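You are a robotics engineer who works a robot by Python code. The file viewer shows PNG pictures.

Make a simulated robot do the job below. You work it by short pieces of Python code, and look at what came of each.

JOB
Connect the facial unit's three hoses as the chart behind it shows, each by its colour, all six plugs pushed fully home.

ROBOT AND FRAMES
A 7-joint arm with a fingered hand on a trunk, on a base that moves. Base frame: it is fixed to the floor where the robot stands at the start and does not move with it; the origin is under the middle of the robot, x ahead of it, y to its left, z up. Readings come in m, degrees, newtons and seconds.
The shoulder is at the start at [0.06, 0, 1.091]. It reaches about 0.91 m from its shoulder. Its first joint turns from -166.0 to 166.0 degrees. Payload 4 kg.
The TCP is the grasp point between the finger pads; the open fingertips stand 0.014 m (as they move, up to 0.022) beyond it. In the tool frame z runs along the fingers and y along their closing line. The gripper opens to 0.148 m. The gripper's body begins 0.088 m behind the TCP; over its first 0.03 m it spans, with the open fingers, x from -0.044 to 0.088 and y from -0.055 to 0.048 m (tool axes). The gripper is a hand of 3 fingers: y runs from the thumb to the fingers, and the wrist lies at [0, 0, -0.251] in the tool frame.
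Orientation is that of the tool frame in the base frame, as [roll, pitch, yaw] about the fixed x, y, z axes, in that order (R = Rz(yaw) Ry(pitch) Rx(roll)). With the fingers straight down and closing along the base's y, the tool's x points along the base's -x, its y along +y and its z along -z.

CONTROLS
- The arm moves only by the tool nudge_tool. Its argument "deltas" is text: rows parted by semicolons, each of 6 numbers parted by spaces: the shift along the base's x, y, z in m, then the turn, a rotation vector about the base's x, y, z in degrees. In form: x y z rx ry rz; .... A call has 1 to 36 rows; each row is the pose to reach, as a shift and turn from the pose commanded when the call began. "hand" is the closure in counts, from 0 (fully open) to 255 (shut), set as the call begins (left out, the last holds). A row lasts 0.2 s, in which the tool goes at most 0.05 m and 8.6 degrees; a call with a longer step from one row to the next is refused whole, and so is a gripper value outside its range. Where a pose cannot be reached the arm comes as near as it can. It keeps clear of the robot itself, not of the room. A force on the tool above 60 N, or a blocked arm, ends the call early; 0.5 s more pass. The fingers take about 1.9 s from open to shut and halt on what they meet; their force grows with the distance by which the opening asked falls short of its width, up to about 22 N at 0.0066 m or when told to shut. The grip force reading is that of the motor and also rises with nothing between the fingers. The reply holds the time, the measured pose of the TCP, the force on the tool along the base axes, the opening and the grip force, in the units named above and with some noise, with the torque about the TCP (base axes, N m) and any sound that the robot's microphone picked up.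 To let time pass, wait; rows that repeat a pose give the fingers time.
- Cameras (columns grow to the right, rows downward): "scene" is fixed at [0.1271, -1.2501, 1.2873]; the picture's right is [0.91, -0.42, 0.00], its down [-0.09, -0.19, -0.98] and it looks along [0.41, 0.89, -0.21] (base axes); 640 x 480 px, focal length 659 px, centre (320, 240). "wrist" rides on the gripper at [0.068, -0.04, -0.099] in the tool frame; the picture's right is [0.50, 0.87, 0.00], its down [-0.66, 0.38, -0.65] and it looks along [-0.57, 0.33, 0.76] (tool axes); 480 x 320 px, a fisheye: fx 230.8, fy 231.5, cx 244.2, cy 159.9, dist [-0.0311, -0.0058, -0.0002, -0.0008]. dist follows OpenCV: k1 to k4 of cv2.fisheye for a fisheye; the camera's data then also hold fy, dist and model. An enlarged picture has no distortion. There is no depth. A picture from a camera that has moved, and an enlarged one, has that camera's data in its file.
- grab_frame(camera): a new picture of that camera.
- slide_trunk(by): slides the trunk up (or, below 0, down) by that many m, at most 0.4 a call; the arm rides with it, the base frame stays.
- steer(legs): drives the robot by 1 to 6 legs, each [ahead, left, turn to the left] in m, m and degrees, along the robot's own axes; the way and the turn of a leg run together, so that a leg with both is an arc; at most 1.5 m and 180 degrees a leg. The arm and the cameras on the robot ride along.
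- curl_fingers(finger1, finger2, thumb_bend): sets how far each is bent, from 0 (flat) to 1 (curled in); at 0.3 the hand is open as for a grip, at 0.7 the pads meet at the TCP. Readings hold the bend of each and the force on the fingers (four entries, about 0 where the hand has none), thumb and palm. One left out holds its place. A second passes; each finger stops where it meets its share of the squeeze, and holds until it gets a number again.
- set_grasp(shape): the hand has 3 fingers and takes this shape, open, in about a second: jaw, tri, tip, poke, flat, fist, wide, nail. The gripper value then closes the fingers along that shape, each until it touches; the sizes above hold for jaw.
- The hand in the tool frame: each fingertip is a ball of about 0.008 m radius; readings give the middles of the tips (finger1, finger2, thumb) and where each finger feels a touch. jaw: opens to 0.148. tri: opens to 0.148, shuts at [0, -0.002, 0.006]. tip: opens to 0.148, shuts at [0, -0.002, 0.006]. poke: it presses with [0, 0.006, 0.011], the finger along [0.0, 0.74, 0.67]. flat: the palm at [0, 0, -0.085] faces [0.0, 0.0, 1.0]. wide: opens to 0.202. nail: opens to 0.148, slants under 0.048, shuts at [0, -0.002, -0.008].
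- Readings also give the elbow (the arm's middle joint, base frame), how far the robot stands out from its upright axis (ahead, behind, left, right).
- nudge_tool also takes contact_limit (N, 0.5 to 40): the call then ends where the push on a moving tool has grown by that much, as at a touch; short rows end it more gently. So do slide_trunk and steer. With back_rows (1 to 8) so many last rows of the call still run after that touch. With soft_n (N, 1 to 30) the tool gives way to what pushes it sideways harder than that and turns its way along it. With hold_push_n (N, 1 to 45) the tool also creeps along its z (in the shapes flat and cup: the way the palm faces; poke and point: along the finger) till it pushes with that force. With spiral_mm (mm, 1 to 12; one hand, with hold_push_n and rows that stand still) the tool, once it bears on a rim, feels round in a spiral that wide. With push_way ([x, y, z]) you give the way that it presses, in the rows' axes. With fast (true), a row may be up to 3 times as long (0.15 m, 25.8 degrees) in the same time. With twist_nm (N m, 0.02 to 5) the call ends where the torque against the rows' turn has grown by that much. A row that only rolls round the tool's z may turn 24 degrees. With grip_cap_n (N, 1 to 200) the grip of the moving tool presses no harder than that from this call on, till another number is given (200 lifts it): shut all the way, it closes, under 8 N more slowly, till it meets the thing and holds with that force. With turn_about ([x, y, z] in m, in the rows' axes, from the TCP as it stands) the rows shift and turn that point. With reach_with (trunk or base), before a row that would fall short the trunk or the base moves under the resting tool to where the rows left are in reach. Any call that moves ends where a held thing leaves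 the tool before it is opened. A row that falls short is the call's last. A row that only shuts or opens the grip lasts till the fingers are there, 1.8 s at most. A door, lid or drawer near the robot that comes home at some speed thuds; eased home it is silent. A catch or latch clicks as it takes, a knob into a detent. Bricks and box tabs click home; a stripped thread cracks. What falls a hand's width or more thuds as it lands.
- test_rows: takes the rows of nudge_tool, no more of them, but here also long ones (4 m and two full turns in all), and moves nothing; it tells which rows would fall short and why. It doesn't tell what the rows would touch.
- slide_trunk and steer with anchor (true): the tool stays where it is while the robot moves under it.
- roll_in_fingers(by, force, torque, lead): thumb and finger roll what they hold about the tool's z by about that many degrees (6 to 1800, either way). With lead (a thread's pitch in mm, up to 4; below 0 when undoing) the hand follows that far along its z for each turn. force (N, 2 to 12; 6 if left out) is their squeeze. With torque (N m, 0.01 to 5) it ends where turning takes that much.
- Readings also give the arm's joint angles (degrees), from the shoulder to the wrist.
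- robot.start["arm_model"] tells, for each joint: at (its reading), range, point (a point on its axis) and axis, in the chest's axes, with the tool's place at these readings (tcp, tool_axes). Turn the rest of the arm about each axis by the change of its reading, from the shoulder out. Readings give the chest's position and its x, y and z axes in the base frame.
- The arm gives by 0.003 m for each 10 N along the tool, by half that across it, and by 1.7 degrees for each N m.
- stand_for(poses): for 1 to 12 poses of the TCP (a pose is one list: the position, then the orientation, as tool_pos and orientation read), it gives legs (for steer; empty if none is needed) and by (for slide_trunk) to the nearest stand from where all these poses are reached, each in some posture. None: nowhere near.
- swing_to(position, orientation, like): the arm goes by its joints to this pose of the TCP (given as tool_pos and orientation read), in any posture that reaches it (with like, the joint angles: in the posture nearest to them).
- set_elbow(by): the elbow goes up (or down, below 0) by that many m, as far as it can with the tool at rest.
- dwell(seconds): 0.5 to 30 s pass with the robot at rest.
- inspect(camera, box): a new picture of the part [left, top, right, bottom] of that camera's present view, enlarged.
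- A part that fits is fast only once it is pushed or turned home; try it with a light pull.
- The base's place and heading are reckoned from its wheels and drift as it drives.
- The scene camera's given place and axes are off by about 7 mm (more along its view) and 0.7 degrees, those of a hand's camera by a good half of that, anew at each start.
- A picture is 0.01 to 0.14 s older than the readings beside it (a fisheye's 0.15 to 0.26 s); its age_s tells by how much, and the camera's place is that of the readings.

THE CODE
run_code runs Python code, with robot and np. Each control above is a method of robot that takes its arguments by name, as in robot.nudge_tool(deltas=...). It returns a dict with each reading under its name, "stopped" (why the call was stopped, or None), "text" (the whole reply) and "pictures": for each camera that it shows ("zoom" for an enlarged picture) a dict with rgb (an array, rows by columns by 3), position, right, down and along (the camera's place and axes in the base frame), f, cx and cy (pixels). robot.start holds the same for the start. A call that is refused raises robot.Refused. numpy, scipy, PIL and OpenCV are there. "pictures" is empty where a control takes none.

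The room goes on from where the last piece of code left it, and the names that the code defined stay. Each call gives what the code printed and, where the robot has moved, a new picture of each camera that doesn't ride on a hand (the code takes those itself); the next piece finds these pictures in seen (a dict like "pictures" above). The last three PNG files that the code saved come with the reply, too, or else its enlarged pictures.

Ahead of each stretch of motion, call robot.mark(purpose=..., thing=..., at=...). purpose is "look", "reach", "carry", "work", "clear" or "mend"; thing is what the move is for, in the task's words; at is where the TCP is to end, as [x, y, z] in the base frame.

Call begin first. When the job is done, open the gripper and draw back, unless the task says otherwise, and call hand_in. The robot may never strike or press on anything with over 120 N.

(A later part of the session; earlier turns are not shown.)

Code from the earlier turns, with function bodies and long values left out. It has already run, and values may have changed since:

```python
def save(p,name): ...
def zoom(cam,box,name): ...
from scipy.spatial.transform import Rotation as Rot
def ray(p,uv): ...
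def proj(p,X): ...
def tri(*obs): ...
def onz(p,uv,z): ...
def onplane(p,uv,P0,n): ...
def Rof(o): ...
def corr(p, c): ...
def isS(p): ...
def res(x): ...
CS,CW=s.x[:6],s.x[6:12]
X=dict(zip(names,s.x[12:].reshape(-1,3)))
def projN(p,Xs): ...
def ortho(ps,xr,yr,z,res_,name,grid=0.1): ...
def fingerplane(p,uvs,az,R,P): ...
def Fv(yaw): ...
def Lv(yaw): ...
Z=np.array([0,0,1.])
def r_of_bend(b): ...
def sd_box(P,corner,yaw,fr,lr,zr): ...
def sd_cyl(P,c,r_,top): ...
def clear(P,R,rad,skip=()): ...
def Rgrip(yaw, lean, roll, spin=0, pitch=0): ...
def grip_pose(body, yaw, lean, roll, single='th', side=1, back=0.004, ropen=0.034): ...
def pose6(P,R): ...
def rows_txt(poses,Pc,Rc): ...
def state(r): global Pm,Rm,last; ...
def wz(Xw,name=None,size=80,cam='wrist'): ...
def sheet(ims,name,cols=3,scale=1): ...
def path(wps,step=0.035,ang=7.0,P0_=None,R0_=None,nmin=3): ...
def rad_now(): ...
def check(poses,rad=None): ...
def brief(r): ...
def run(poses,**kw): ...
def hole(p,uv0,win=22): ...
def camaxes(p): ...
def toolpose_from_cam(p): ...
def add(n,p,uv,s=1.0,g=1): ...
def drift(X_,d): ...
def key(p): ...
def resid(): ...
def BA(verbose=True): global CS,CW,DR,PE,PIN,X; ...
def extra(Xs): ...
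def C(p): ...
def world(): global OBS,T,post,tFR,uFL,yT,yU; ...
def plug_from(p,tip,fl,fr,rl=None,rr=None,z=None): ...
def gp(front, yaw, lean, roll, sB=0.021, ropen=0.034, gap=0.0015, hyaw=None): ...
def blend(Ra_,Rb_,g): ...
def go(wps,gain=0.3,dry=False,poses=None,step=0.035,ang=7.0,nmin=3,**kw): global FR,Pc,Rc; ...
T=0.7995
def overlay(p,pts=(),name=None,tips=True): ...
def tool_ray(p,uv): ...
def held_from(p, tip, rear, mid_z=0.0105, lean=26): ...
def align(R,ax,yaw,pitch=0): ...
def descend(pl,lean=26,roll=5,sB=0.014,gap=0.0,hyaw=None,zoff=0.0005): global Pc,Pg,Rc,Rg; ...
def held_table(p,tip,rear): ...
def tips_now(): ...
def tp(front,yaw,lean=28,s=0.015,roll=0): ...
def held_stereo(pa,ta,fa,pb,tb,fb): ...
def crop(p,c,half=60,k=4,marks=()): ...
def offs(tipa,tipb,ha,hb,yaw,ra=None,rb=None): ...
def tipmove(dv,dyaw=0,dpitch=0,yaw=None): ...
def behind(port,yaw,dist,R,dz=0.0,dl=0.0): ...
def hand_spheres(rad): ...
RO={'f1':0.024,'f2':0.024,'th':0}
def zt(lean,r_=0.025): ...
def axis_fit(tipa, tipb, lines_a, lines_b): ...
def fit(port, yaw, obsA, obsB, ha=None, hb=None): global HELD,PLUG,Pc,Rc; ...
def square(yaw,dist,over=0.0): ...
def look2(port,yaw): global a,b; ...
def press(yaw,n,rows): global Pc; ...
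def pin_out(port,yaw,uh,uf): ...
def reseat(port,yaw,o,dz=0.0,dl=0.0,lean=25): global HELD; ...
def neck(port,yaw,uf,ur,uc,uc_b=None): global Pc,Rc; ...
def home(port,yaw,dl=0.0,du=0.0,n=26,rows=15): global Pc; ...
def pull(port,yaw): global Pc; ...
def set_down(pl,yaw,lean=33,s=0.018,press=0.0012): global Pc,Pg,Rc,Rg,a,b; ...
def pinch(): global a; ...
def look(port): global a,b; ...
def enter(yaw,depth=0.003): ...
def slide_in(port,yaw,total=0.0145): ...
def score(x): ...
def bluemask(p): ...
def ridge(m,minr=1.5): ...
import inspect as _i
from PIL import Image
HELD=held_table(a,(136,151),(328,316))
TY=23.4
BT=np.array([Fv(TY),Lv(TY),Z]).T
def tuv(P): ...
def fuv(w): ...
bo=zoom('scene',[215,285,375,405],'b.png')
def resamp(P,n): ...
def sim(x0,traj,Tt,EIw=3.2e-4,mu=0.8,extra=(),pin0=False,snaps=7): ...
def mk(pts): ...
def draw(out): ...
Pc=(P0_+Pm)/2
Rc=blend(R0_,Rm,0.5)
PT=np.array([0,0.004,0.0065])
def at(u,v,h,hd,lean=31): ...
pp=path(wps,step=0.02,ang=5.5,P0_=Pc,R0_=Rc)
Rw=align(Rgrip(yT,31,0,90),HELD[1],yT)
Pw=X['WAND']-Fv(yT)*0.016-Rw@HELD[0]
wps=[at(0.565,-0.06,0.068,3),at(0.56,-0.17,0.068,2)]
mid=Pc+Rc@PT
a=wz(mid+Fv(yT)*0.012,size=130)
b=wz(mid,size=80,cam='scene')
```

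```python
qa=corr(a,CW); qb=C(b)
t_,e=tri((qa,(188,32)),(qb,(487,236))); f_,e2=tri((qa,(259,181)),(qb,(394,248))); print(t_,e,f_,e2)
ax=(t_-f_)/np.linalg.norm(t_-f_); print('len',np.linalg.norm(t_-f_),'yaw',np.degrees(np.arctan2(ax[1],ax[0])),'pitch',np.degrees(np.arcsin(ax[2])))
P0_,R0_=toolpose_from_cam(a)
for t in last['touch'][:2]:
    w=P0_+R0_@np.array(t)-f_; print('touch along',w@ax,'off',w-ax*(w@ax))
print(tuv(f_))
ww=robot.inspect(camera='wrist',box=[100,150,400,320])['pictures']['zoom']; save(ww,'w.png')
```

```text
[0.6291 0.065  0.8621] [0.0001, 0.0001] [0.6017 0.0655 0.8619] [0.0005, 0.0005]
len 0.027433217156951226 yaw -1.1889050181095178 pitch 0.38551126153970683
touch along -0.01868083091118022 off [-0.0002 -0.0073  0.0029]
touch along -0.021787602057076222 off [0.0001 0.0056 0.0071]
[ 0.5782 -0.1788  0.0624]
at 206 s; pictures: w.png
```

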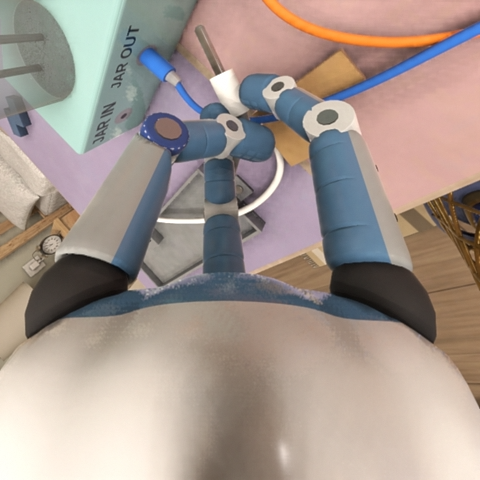

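```python
HELD=(R0_.T@(t_+ax*0.003-P0_),R0_.T@ax)
wps=[at(0.553,-0.195,0.066,-20),at(0.535,-0.265,0.058,-32)]
print(go(wps,step=0.015,ang=5,dry=True))
r=go(wps,step=0.015,ang=5)
a=wz(Pc+Rc@HELD[0]-Rc@HELD[1]*0.03,size=170); b=zoom('scene',[160,260,340,395],'b.png'); sheet([a,b],'c.png',2)
Image.fromarray(FR['rgb']).resize((1200,800),Image.LANCZOS).save('w.png')
```

```text
rows/clear (12, 0, ('teal', (0.0405, 'pin')))
every row is in reach
fingertips at the last pose, as now bent (base frame): [[0.59, -0.042, 0.854], [0.601, -0.021, 0.862], [0.571, -0.026, 0.87]]
rows/clear (12, 0, ('teal', (0.0405, 'pin')))
{'t': 208.7, 'stopped': None, 'tool_pos': [0.5958, -0.0327, 0.8665], 'orientation': [-149.0, 0.0, -98.6], 'contact_force': [0.2, -0.1, 0.9], 'torque': [0.03, 0.02, -0.03], 'bend': [0.66, 0.71, 0.9], 'finger forces': [7.6, 7.5, 0.0, 0.0, 0.0, 0.0], 'fingertips': [[0.012, 0.0088, 0.0075], [-0.0088, -0.0021, 0.0046], [0.0002, 0.0189, -0.0177]], 'joint angles': [-29.3, 25.4, 0.6, 141.2, 58.6, -22.1, 157.2]}
['touch: [[0.0084, 0.0072, 0.0086], [-0.0055, 0.0008, 0.0079], -]', "joints allow a turn about the tool's z of: [20.0, -360.0]"]
act-target [-0.0002 -0.0022  0.001 ] [ 0.0619 -0.0328  0.0236]
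at 209 s; pictures: scene, b.png, c.png, w.png
```

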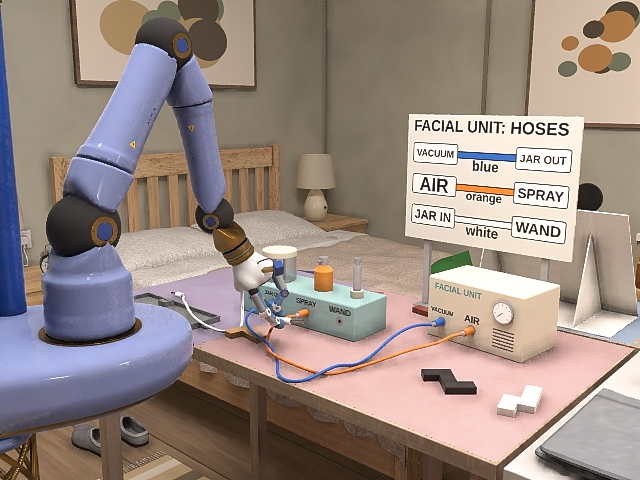

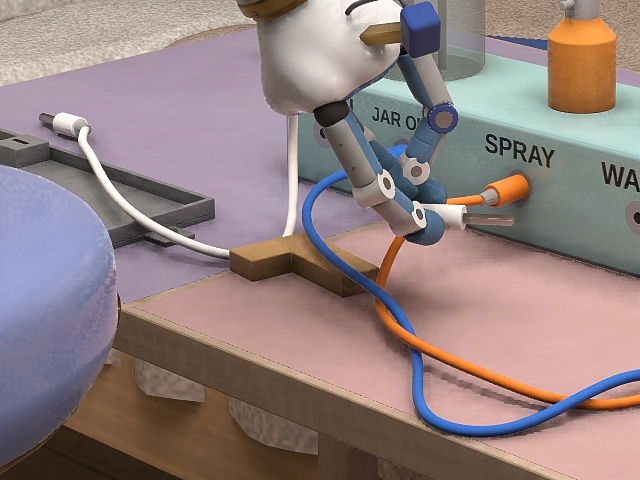

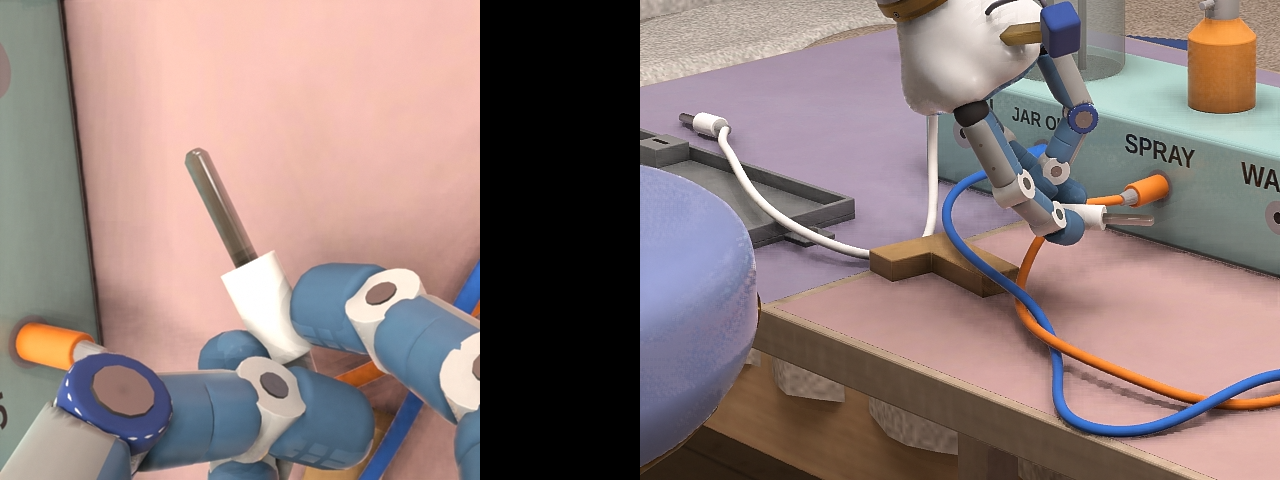

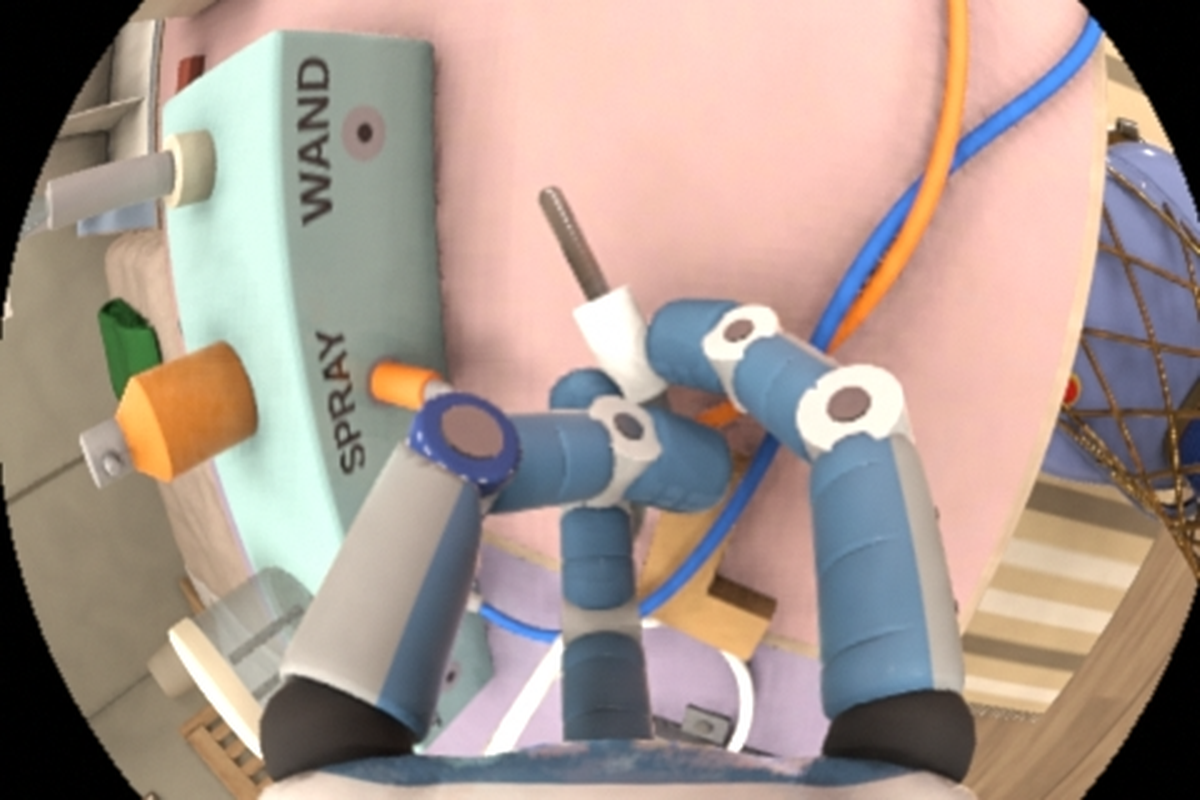

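```python
wps=[at(0.52,-0.325,0.054,-32),at(0.515,-0.385,0.048,-30)]
print(go(wps,step=0.014,ang=5,dry=True))
r=go(wps,step=0.014,ang=5)
a=wz(Pc+Rc@HELD[0]-Rc@HELD[1]*0.03,size=170); b=zoom('scene',[160,260,360,410],'b.png'); sheet([a,b],'c.png',2)
Image.fromarray(FR['rgb']).resize((1200,800),Image.LANCZOS).save('w.png')
```

```text
rows/clear (11, 0, ('teal', (0.0897, 'pin')))
every row is in reach
fingertips at the last pose, as now bent (base frame): [[0.62, -0.159, 0.844], [0.63, -0.139, 0.852], [0.6, -0.144, 0.86]]
rows/clear (11, 0, ('teal', (0.0897, 'pin')))
{'t': 211.3, 'stopped': None, 'tool_pos': [0.6246, -0.1462, 0.8536], 'orientation': [-149.2, -0.1, -96.4], 'contact_force': [-0.8, 0.3, 0.7], 'torque': [-0.03, 0.0, -0.01], 'bend': [0.66, 0.71, 0.92], 'finger forces': [7.0, 7.3, 0.0, 0.1, 0.0, 0.0], 'fingertips': [[0.012, 0.0088, 0.0075], [-0.0088, -0.0021, 0.0046], [0.0002, 0.0189, -0.0177]], 'joint angles': [10.6, 28.3, 16.8, 142.5, 31.2, -23.9, 155.9]}
['touch: [[0.0078, 0.0066, 0.008], [-0.0055, 0.001, 0.0081], -]', "joints allow a turn about the tool's z of: [100.0, -360.0]"]
act-target [-0.0009  0.0019 -0.0008] [-0.0664  0.2116  0.1688]
at 211 s; pictures: scene, b.png, c.png, w.png
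```

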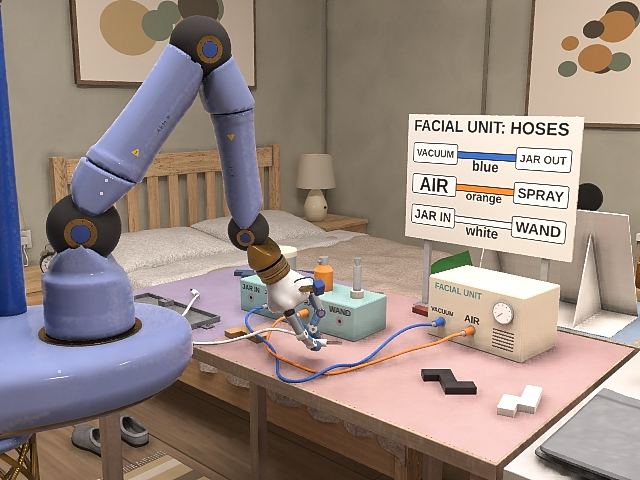

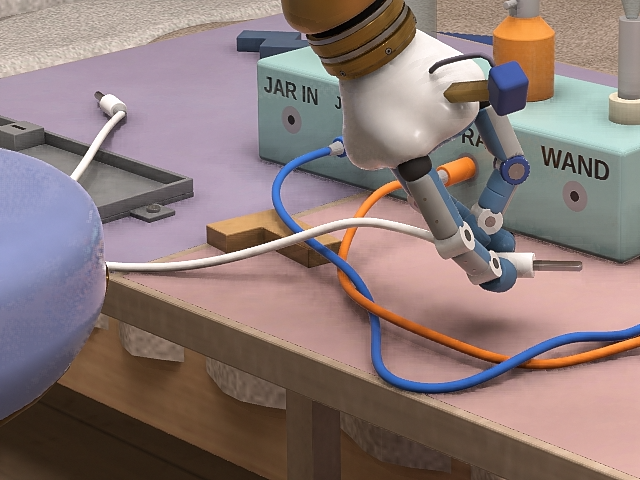

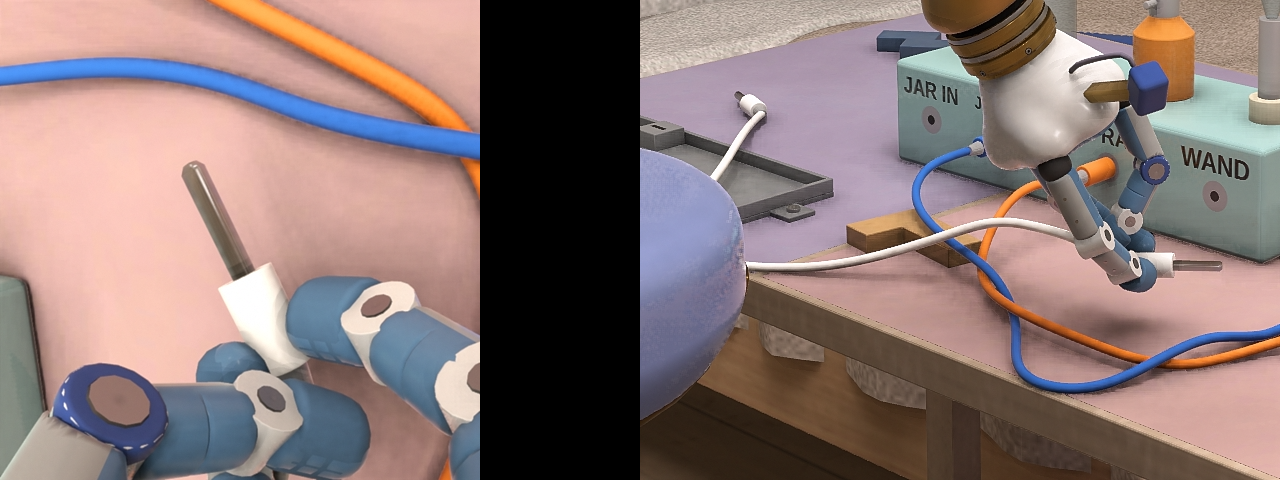

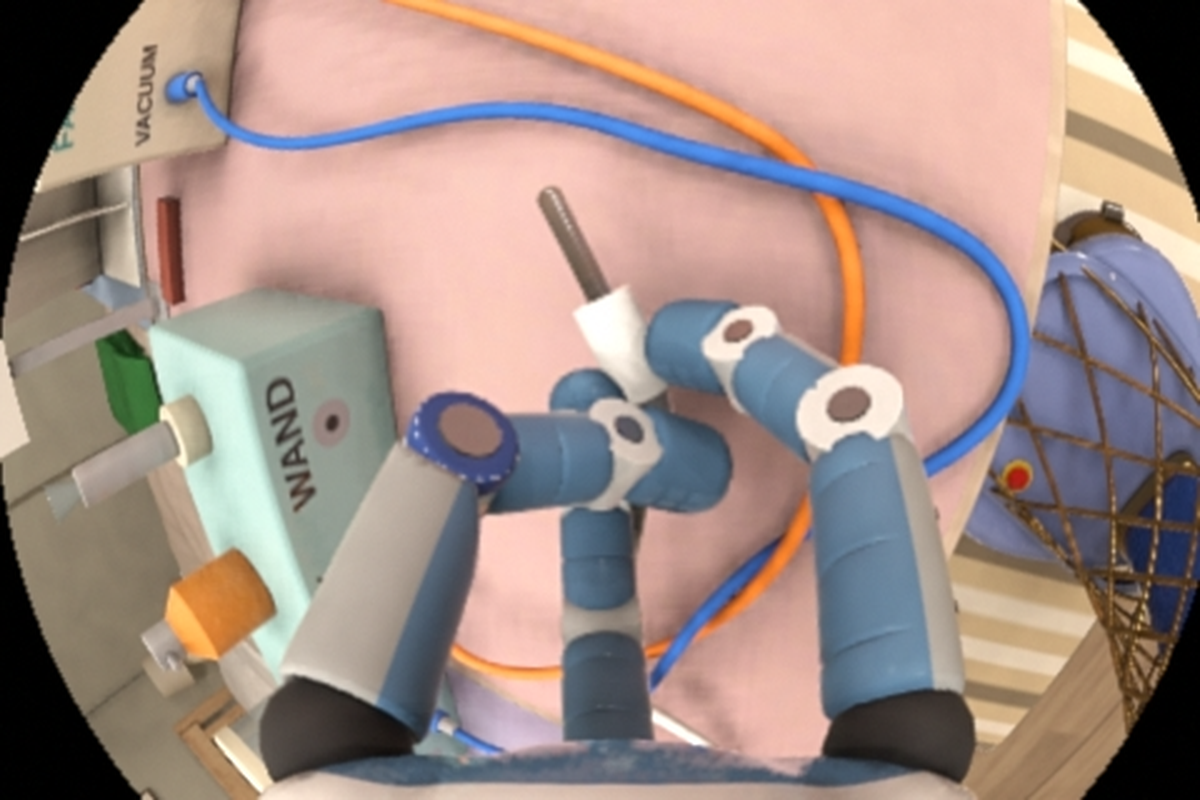

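```python
mid=Pc+Rc@PT
a=wz(mid+Fv(-20)*0.012,size=130); b=wz(mid,size=110,cam='scene'); sheet([a,b],'c.png',2)
ww=robot.inspect(camera='wrist',box=[190,150,350,310])['pictures']['zoom']; save(ww,'w.png')
```

```text
at 211 s; pictures: c.png, w.png
```

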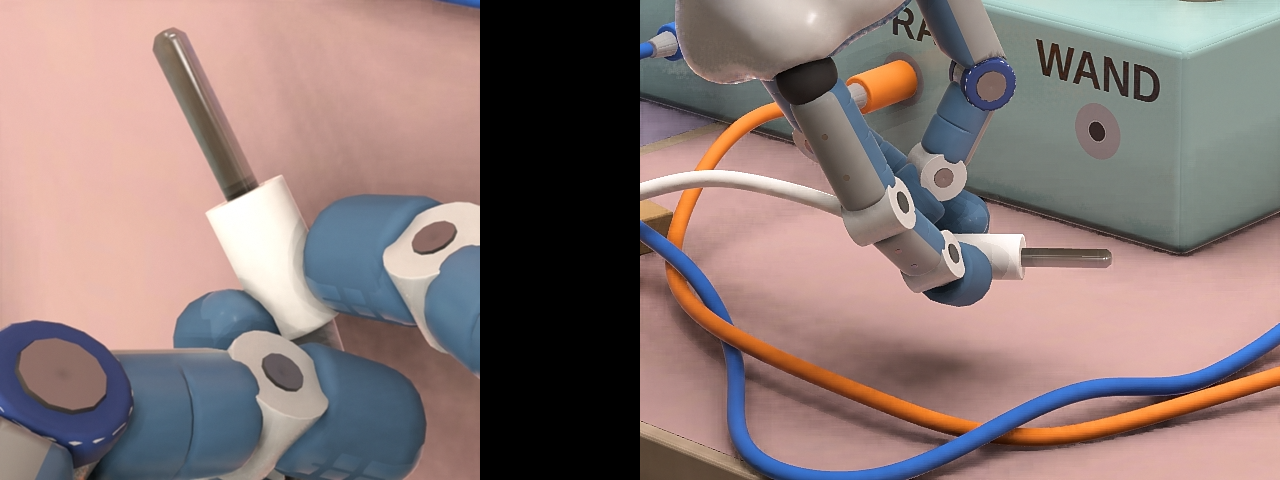

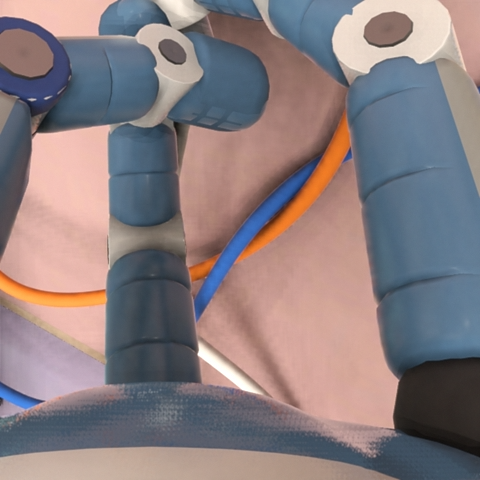

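```python
qa=corr(a,CW); qb=C(b); qw=corr(ww,CW)
t_,e=tri((qa,(171,44)),(qb,(465,259))); f_,e2=tri((qa,(245,193)),(qb,(381,257))); print(tuv(t_),e,tuv(f_),e2)
ax=(t_-f_)/np.linalg.norm(t_-f_); print('len',np.linalg.norm(t_-f_),'yaw',np.degrees(np.arctan2(ax[1],ax[0])),'pitch',np.degrees(np.arcsin(ax[2])))
print('cone end',tuv(f_-ax*0.036),proj(qb,f_-ax*0.036),proj(qw,f_-ax*0.036))
P0_,R0_=toolpose_from_cam(a)
for t in last['touch'][:2]:
    w=P0_+R0_@np.array(t)-f_; print('touch along',w@ax,'off',w-ax*(w@ax))
for uv in [(200,205),(150,192),(100,180),(60,178),(0,190)]:
    print(uv,[(h,tuv(onz(qb,uv,T+h))[:2].round(3).tolist(),proj(qw,onz(qb,uv,T+h)).round().tolist()) for h in (0.03,0.04,0.05,0.06)])
HELD=(R0_.T@(t_+ax*0.003-P0_),R0_.T@ax)
```

```text
[ 0.5414 -0.4249  0.0443] [0.0005, 0.0005] [ 0.5261 -0.4017  0.0433] [0.0004, 0.0004]
len 0.027828082804762587 yaw -33.11830090687844 pitch 1.8779567606940075
cone end [ 0.5062 -0.3717  0.0422] [272.1606 254.0156] [206.4313  49.4837]
touch along -0.019122814253604712 off [-0.004  -0.006   0.0026]
touch along -0.02065510454162191 off [0.0036 0.0058 0.0054]
(200, 205) [(0.03, [0.548, -0.297], [95.0, 178.0]), (0.04, [0.528, -0.317], [130.0, 173.0]), (0.05, [0.508, -0.336], [176.0, 165.0]), (0.06, [0.488, -0.356], [240.0, 156.0])]
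(150, 192) [(0.03, [0.546, -0.275], [99.0, 224.0]), (0.04, [0.526, -0.295], [133.0, 223.0]), (0.05, [0.506, -0.315], [178.0, 223.0]), (0.06, [0.486, -0.335], [238.0, 223.0])]
(100, 180) [(0.03, [0.543, -0.253], [105.0, 266.0]), (0.04, [0.523, -0.273], [138.0, 270.0]), (0.05, [0.503, -0.294], [181.0, 275.0]), (0.06, [0.483, -0.314], [238.0, 282.0])]
(60, 178) [(0.03, [0.534, -0.241], [121.0, 294.0]), (0.04, [0.515, -0.262], [156.0, 301.0]), (0.05, [0.495, -0.282], [200.0, 310.0]), (0.06, [0.475, -0.303], [260.0, 322.0])]
(0, 190) [(0.03, [0.511, -0.235], [171.0, 331.0]), (0.04, [0.492, -0.255], [212.0, 341.0]), (0.05, [0.472, -0.276], [265.0, 356.0]), (0.06, [0.453, -0.297], [336.0, 375.0])]
at 211 s; pictures: none, as the robot has not moved
```

```python
Pc=(P0_+Pm)/2; Rc=blend(R0_,Rm,0.5)
rad={'f1':0.0148,'f2':0.008,'th':0}
S,N=hand_spheres(rad)
def hoseclear(P,R,hd,el):
    c=P+R@(HELD[0]-HELD[1]*0.066); d=Fv(TY+hd)*np.cos(np.radians(el))+Z*np.sin(np.radians(el)); Hp=c+np.outer(np.arange(0.004,0.08,0.003),d)
    Wd=P+S[:,:3]@R.T; m=np.array([n not in('pin','body') for n in N]); D=np.linalg.norm(Wd[m][:,None]-Hp[None],axis=2)-S[m,3:4]-0.003; i=np.unravel_index(D.argmin(),D.shape); return round(D.min(),4),np.array(N)[m][i[0]]
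print('now',hoseclear(Pc,Rc,90,12))
for roll in (0,15,25,35,45):
    R=align(Rc,HELD[1],yT); R=Rot.from_rotvec(Fv(yT)*np.radians(roll)).as_matrix()@R; P=X['WAND']-Fv(yT)*0.014-R@HELD[0]
    print(roll,[hoseclear(P,R,hd,10) for hd in (95,110,125)],clear(P+Fv(yT)*0.034,R,rad,skip=())) 
    H_=HELD; HELD=None; print('   ',clear(P+Fv(yT)*0.034,R,rad),(R[:,2]@BT).round(2)); HELD=H_
```

```text
now (np.float64(-0.0014), np.str_('f2_2'))
0 [(np.float64(-0.0059), np.str_('f2_2')), (np.float64(-0.0049), np.str_('f2_2')), (np.float64(-0.0036), np.str_('f2_2'))] {'teal': (-0.0203, 'pin'), 'wand': (0.0345, 'pin'), 'spray': (0.0882, 'pin')}
    {'teal': (0.0198, 'f1_tip'), 'wand': (0.0678, 'th_1'), 'spray': (0.1013, 'th_1')} [ 0.42  0.24 -0.87]
15 [(np.float64(-0.0036), np.str_('f2_2')), (np.float64(-0.0026), np.str_('f2_2')), (np.float64(-0.0018), np.str_('f2_2'))] {'teal': (-0.0203, 'pin'), 'wand': (0.0345, 'pin'), 'spray': (0.0882, 'pin')}
    {'teal': (0.0198, 'f1_tip'), 'wand': (0.0694, 'th_1'), 'spray': (0.1101, 'f2_tip')} [ 0.41  0.46 -0.78]
25 [(np.float64(-0.0026), np.str_('f2_2')), (np.float64(-0.0017), np.str_('f2_2')), (np.float64(-0.001), np.str_('f2_2'))] {'teal': (-0.0203, 'pin'), 'wand': (0.0345, 'pin'), 'spray': (0.0882, 'pin')}
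    {'teal': (0.0198, 'f1_tip'), 'wand': (0.0722, 'th_1'), 'spray': (0.111, 'f2_tip')} [ 0.41  0.59 -0.7 ]
35 [(np.float64(-0.0016), np.str_('f2_2')), (np.float64(-0.0011), np.str_('f2_2')), (np.float64(-0.0006), np.str_('f2_2'))] {'teal': (-0.0203, 'pin'), 'wand': (0.0345, 'pin'), 'spray': (0.0882, 'pin')}
    {'teal': (0.0193, 'th_1'), 'wand': (0.0758, 'th_1'), 'spray': (0.1119, 'f2_tip')} [ 0.4   0.7  -0.58]
45 [(np.float64(-0.001), np.str_('f2_2')), (np.float64(-0.0006), np.str_('f2_2')), (np.float64(-0.0001), np.str_('f2_2'))] {'teal': (-0.0203, 'pin'), 'wand': (0.0345, 'pin'), 'spray': (0.0882, 'pin')}
    {'teal': (0.0163, 'th_1'), 'wand': (0.0757, 'f1_tip'), 'spray': (0.1129, 'f2_tip')} [ 0.4   0.79 -0.46]
at 211 s; pictures: none, as the robot has not moved
```

```python
Rf=Rot.from_rotvec(Fv(yT)*np.radians(15)).as_matrix()@align(Rc,HELD[1],yT); Pf=X['WAND']-Fv(yT)*0.016-Rf@HELD[0]
pf=tuv(Pf+Rf@PT); print(pf)
def atR(u,v,h,R): return fuv((u,v,h))-R@PT,R
wps=[atR(0.555,-0.37,0.046,blend(Rc,Rf,0.25)),atR(0.58,-0.343,0.044,blend(Rc,Rf,0.68))]
print(go(wps,step=0.014,ang=4.5,dry=True))
r=go(wps,step=0.014,ang=4.5)
mid=Pc+Rc@PT
a=wz(mid+Fv(10)*0.012,size=140); b=wz(mid,size=120,cam='scene'); sheet([a,b],'c.png',2)
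```

```text
[ 0.5841 -0.3311  0.0442]
rows/clear (12, 11, ('teal', (0.0228, 'pin')))
every row is in reach
fingertips at the last pose, as now bent (base frame): [[0.672, -0.096, 0.838], [0.668, -0.076, 0.85], [0.649, -0.101, 0.856]]
rows/clear (12, 11, ('teal', (0.0228, 'pin')))
{'t': 214.1, 'stopped': None, 'tool_pos': [0.671, -0.0862, 0.8526], 'orientation': [-146.9, 10.2, -56.4], 'contact_force': [-0.2, -0.3, -0.8], 'torque': [-0.01, 0.02, 0.02], 'bend': [0.66, 0.71, 0.91], 'finger forces': [7.2, 7.1, 0.0, 0.1, 0.0, 0.0], 'fingertips': [[0.012, 0.0088, 0.0075], [-0.0088, -0.0021, 0.0046], [0.0002, 0.0189, -0.0177]], 'joint angles': [44.0, 45.6, 44.9, 126.4, -2.2, 0.4, 137.4]}
['touch: [[0.0063, 0.0073, 0.0081], [-0.0046, 0.001, 0.0094], -]', "joints allow a turn about the tool's z of: [200.0, -360.0]"]
act-target [ 0.0024 -0.0009  0.0016] [ 0.2167 -0.3347 -0.0567]
at 214 s; pictures: scene, c.png
```

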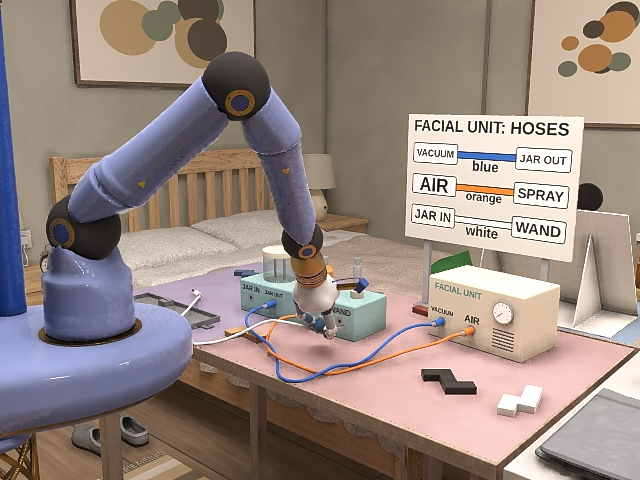

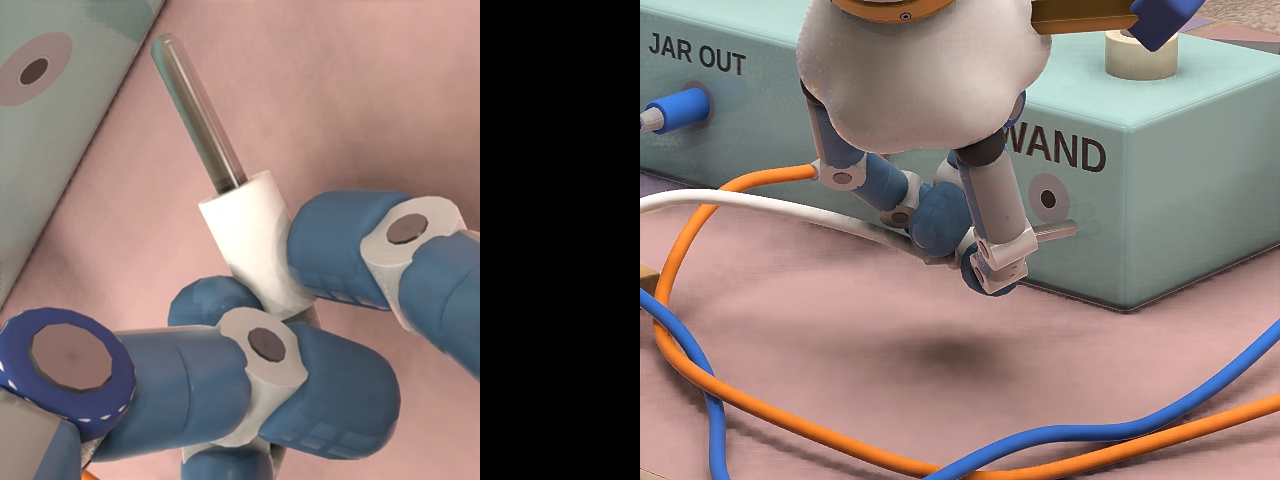

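```python
qa=corr(a,CW); qb=C(b)
t_,e=tri((qa,(166,48)),(qb,(431,228))); c_e=onz(qb,(290,259),t_[2]); print(tuv(t_),e)
P0_,R0_=toolpose_from_cam(a); tp_=P0_+R0_@(HELD[0]-HELD[1]*0.003); print('pred tip',tuv(tp_),'cone',proj(qb,P0_+R0_@(HELD[0]-HELD[1]*0.066)), proj(qa,P0_+R0_@(HELD[0]-HELD[1]*0.03)))
Pc=(P0_+Pm)/2; Rc=blend(R0_,Rm,0.5)
Pf=X['WAND']-Fv(yT)*0.009-Rf@HELD[0]
r=go([(Pf,Rf)],step=0.012,ang=4.5,gain=0.2)
look('WAND')
```

```text
[ 0.6286 -0.3596  0.0402] [0.0001, 0.0001]
pred tip [ 0.6293 -0.3588  0.0396] cone [292.0475 253.5899] [230.3772 181.5557]
rows/clear (7, 6, ('teal', (0.0087, 'pin')))
{'t': 215.8, 'stopped': None, 'tool_pos': [0.6718, -0.0697, 0.8486], 'orientation': [-144.2, 14.2, -37.2], 'contact_force': [0.8, 1.0, -0.1], 'torque': [0.05, -0.02, -0.05], 'bend': [0.66, 0.71, 0.91], 'finger forces': [6.9, 7.0, 0.1, 0.0, 0.1, 0.0], 'fingertips': [[0.012, 0.0088, 0.0075], [-0.0088, -0.0021, 0.0046], [0.0002, 0.0189, -0.0177]], 'joint angles': [49.8, 57.3, 52.2, 115.7, -11.0, 18.9, 126.3]}
['touch: [[0.0061, 0.0063, 0.0082], [-0.0053, 0.0011, 0.0091], -]', "joints allow a turn about the tool's z of: [110.0, -350.0]"]
act-target [-0.0028 -0.0002 -0.0018] [-0.0101  0.1865 -0.278 ]
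pred a [[212.0, 195.0], [275.0, 318.0], [332.0, 429.0]] hole [181. 134.] b [[348.0, 230.0], [300.0, 249.0], [234.0, 274.0]] hole [370. 221.]
at 216 s; pictures: scene, c.png
```

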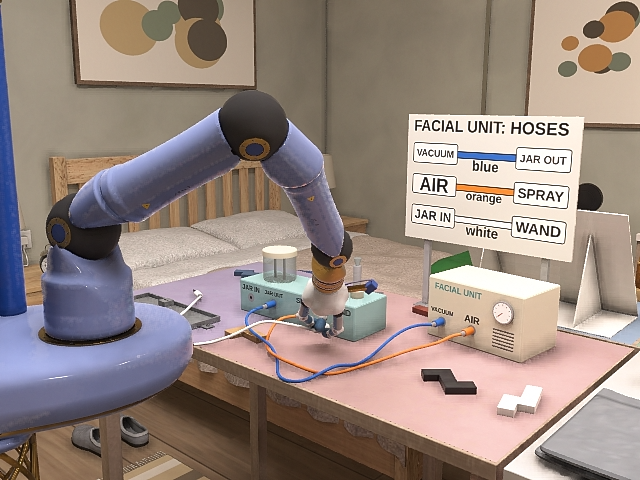

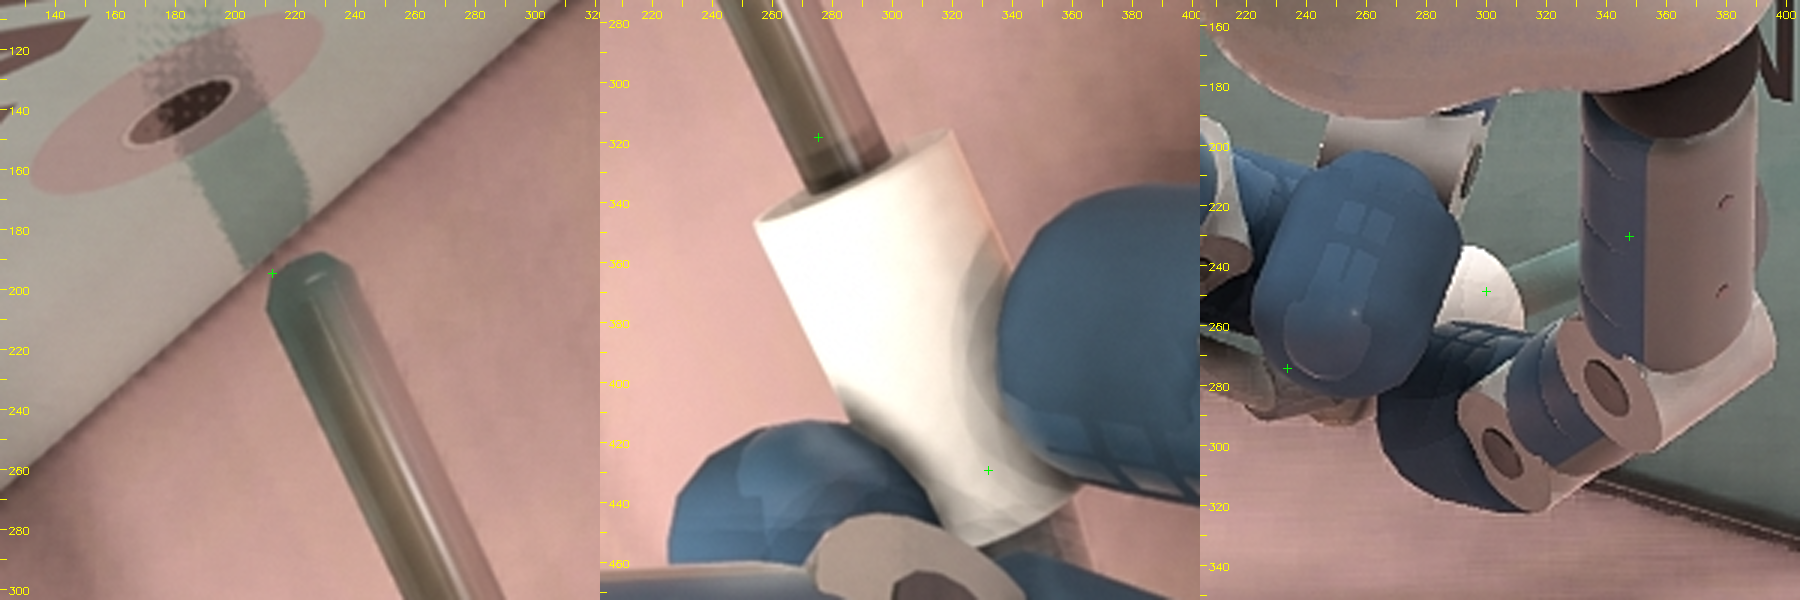

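```python
sheet([crop(b,(290,260),70,6)],'c.png',1)
fit('WAND',yT,[(0,(225,202)),(0.027,(286.5,331.5)),(0.053,(340,444))],[(0.015,(321,244)),(0.063,(233,280))],(182,141),False)
```

```text
yaw 21.6+-1.1 pitch 2.0+-1.0 | hole-tip fwd 0.0115 left 0.0036 up -0.0018 | rms 0.91 hole [ 0.7281 -0.0428  0.8373] sd [0.0005 0.0011 0.0008] pinch s 0.0197
at 216 s; pictures: c.png
```

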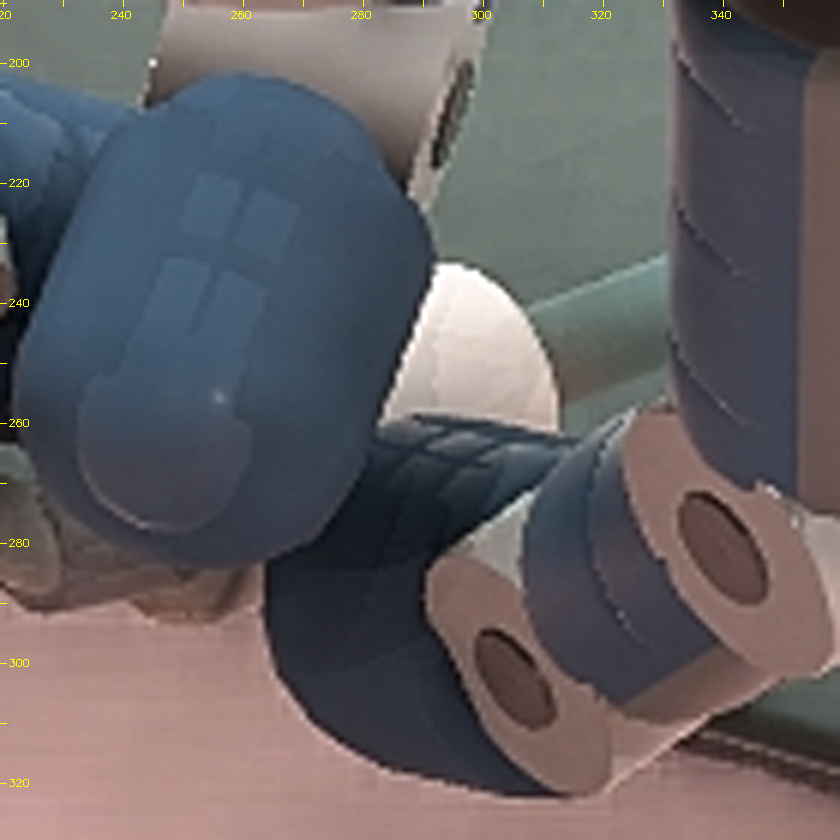

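```python
src=_i.getsource(fit).replace('def fit(','def fitx(').replace("hb=None if hb is False else hole(b,proj(C(b),X[port]) if hb is None else hb,18)[0]","hb=np.array(hb,float)")
exec(src)
hw=hole(bo,(498,145),14)[0]; HW=onz(C(bo),hw,X['WAND'][2]); print(hw,HW,proj(C(b),HW),proj(C(b),X['WAND']))
fitx('WAND',yT,[(0,(225,202)),(0.027,(286.5,331.5)),(0.053,(340,444))],[(0.015,(321,245)),(0.063,(225,279))],(182,141),proj(C(b),HW))
```

```text
[497.7009 144.9252] [ 0.7287 -0.0415  0.8385] [369.9109 220.6639] [369.8981 220.851 ]
yaw 22.8+-1.0 pitch 0.3+-0.9 | hole-tip fwd 0.0108 left 0.0006 up 0.0013 | rms 0.82 hole [ 0.7279 -0.0433  0.839 ] sd [0.0004 0.0009 0.0007] pinch s 0.0197
at 216 s; pictures: none, as the robot has not moved
```

```python
P,R=square(yT,0.004)
r=go([(P,R)],step=0.01,ang=3,gain=0.2)
look('WAND')
```

```text
rows/clear (3, 2, ('teal', (0.005, 'pin')))
{'t': 217.4, 'stopped': 'stopped in row 3: the held thing left the tool; the commanded pose is now the measured one', 'tool_pos': [0.6794, -0.0697, 0.857], 'orientation': [-144.5, 14.2, -34.6], 'contact_force': [0.7, -0.3, -1.1], 'torque': [-0.01, -0.01, -0.02], 'bend': [0.7, 0.73, 0.92], 'finger forces': [0.0, 0.1, 0.1, 0.0, 0.0, 0.0], 'fingertips': [[0.0071, 0.0053, 0.0035], [-0.0042, -0.0002, 0.0018], [0.0, 0.0196, -0.0224]], 'joint angles': [49.0, 57.3, 52.9, 112.7, -11.0, 23.2, 125.2]}
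["joints allow a turn about the tool's z of: [100.0, -340.0]", 'stopped in row 3: the held thing left the tool; the commanded pose is now the measured one']
act-target [ 0.0008 -0.0005  0.0067] [-0.2501 -0.1386  0.0843]
pred a [[209.0, 189.0], [270.0, 316.0], [324.0, 430.0]] hole [211. 147.] b [[349.0, 226.0], [301.0, 244.0], [236.0, 269.0]] hole [358. 239.]
at 217 s; pictures: scene, c.png
```

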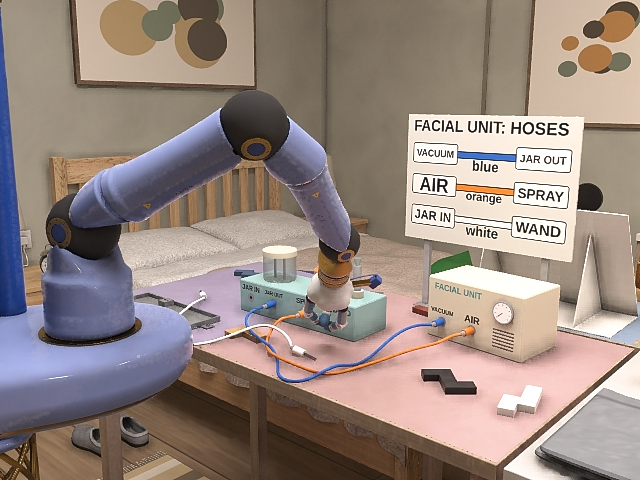

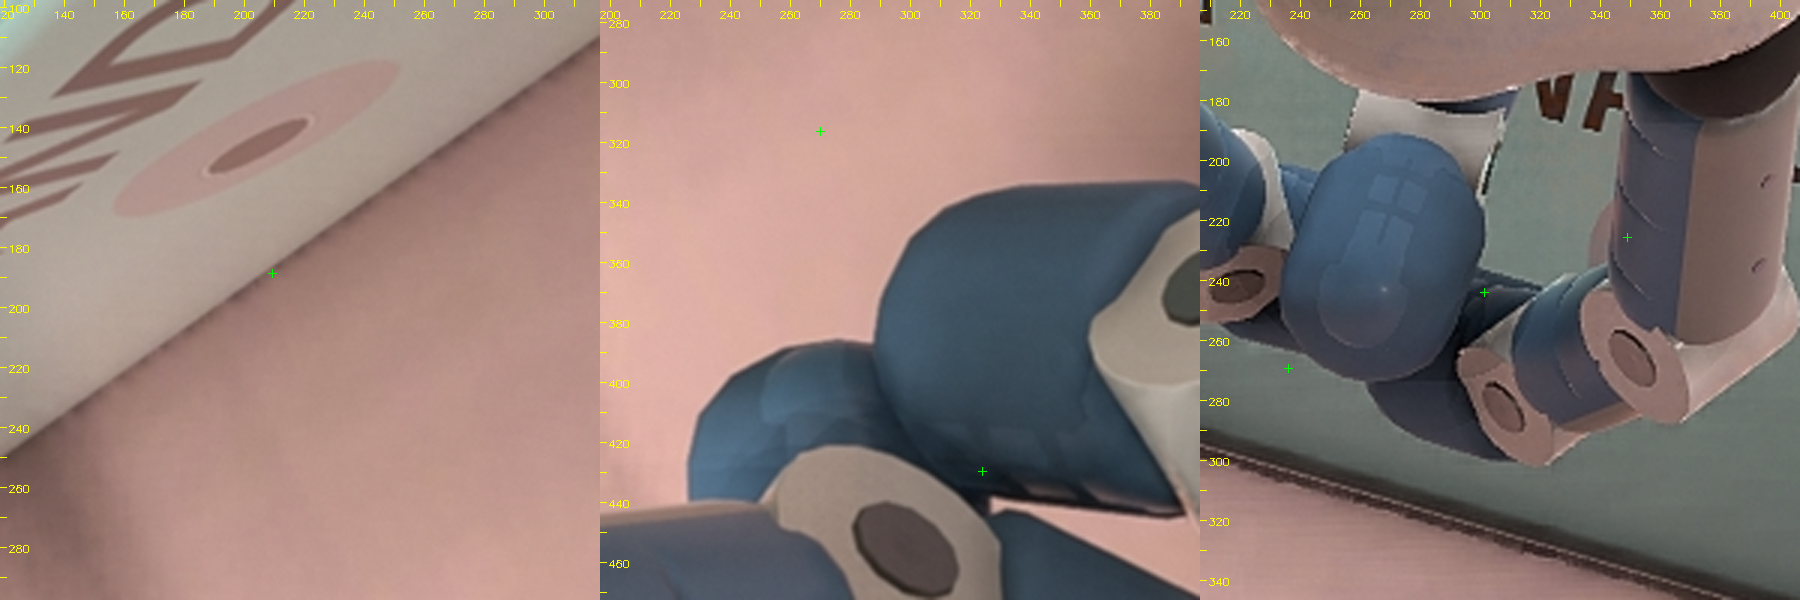

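```python
HELD=None
b=zoom('scene',[250,315,350,390],'b.png'); bw=zoom('scene',[160,260,360,410],'d.png')
Image.fromarray(FR['rgb']).resize((1200,800),Image.LANCZOS).save('w.png')
```

```text
at 217 s; pictures: b.png, d.png, w.png
```

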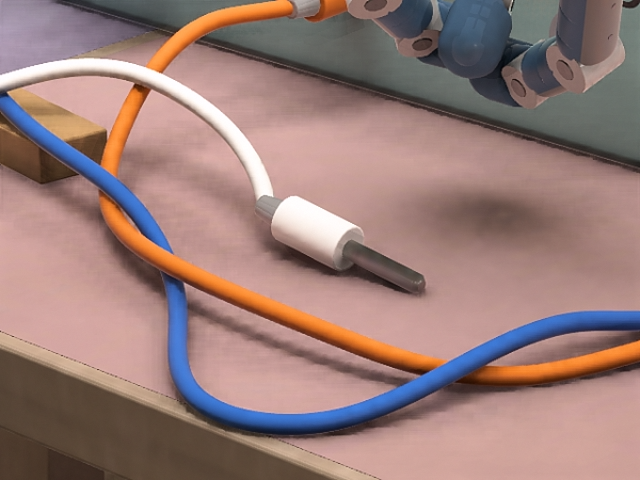

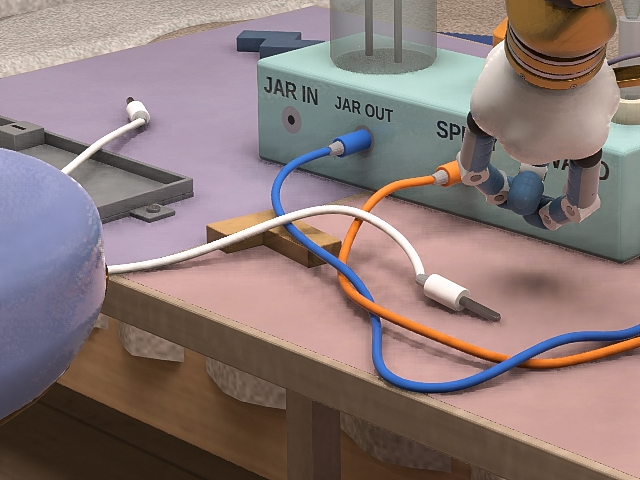

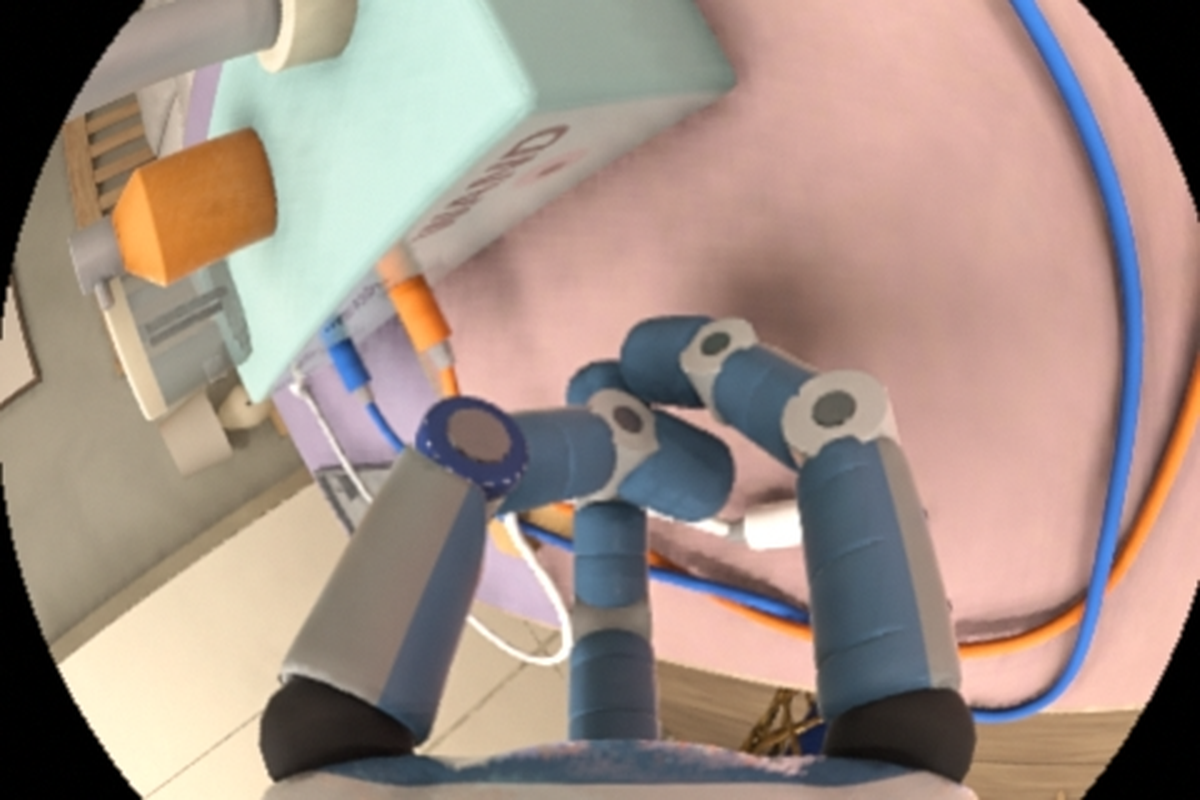

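```python
qb=C(b); 
a=wz(onz(qb,(283,217),T+0.01),size=90); sheet([a],'c.png',1)
for hs_ in [(0.008,0.008,0.008),(0.0035,0.008,0.012)]:
    t,f,r_=[onz(qb,u,T+h) for u,h in zip([(417,283),(347,247),(283,217)],hs_)]; d=t-r_; print(t,f,r_,np.degrees(np.arctan2(d[1],d[0])),np.linalg.norm(t-f),np.linalg.norm(f-r_),tuv(f))
```

```text
[ 0.6253 -0.1462  0.8075] [ 0.6175 -0.1107  0.8075] [ 0.609  -0.0791  0.8075] -76.38840529585255 0.03639298920840334 0.03266630174985069 [ 0.5227 -0.3468  0.008 ]
[ 0.6299 -0.136   0.803 ] [ 0.6175 -0.1107  0.8075] [ 0.6051 -0.0888  0.8115] -62.23612284960382 0.028543409584561977 0.025476161647042708 [ 0.5227 -0.3468  0.008 ]
at 217 s; pictures: c.png
```

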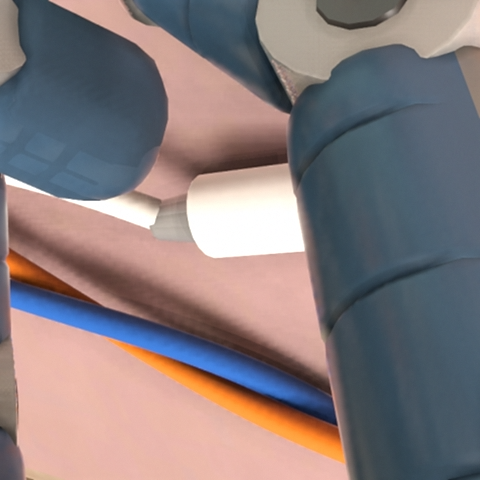

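```python
qa=corr(a,CW); print(tri((qa,(201,216)),(qb,(283,217))),tri((qa,(156,220)),(qb,(262,205))))
fr=np.array([0.6175,-0.1107,T+0.008]); yw=-62; lean=27
Pg,Rg=tp(fr,yw,lean,0.014); Pg[2]=zt(lean)
wps=[(np.array([0.645,-0.088,0.885]),blend(Rc,Rg,0.35)),(Pg+Z*0.052,Rg)]
pp=path(wps,step=0.03,ang=7.8,P0_=Pc,R0_=Rc)
print([ (list(clear(P,R,RO).items())[0]) for P,R in pp[::2]], clear(Pg,Rg,RO))
print(robot.test_rows(deltas=rows_txt(pp+[(Pg+Z*0.02,Rg),(Pg,Rg)],Pc,Rc))['text'])
```

```text
(array([ 0.6069, -0.0829,  0.8098]), [0.0008, 0.0008]) (array([ 0.6031, -0.0747,  0.8116]), [0.0009, 0.0009])
[('teal', (0.048, 'f1_tip')), ('teal', (0.069, 'f1_tip')), ('teal', (0.0864, 'f2_tip')), ('teal', (0.0905, 'f2_tip')), ('teal', (0.0936, 'f2_tip')), ('teal', (0.0951, 'f2_2')), ('teal', (0.0922, 'f2_2')), ('teal', (0.0861, 'f2_1')), ('teal', (0.0796, 'f2_1'))] {'teal': (0.0776, 'f2_1'), 'wand': (0.1359, 'f2_1'), 'spray': (0.1361, 'f2_1')}
every row is in reach
fingertips at the last pose, as now bent (base frame): [[0.605, -0.102, 0.814], [0.616, -0.1, 0.818], [0.6, -0.077, 0.831]]
at 217 s; pictures: scene
```

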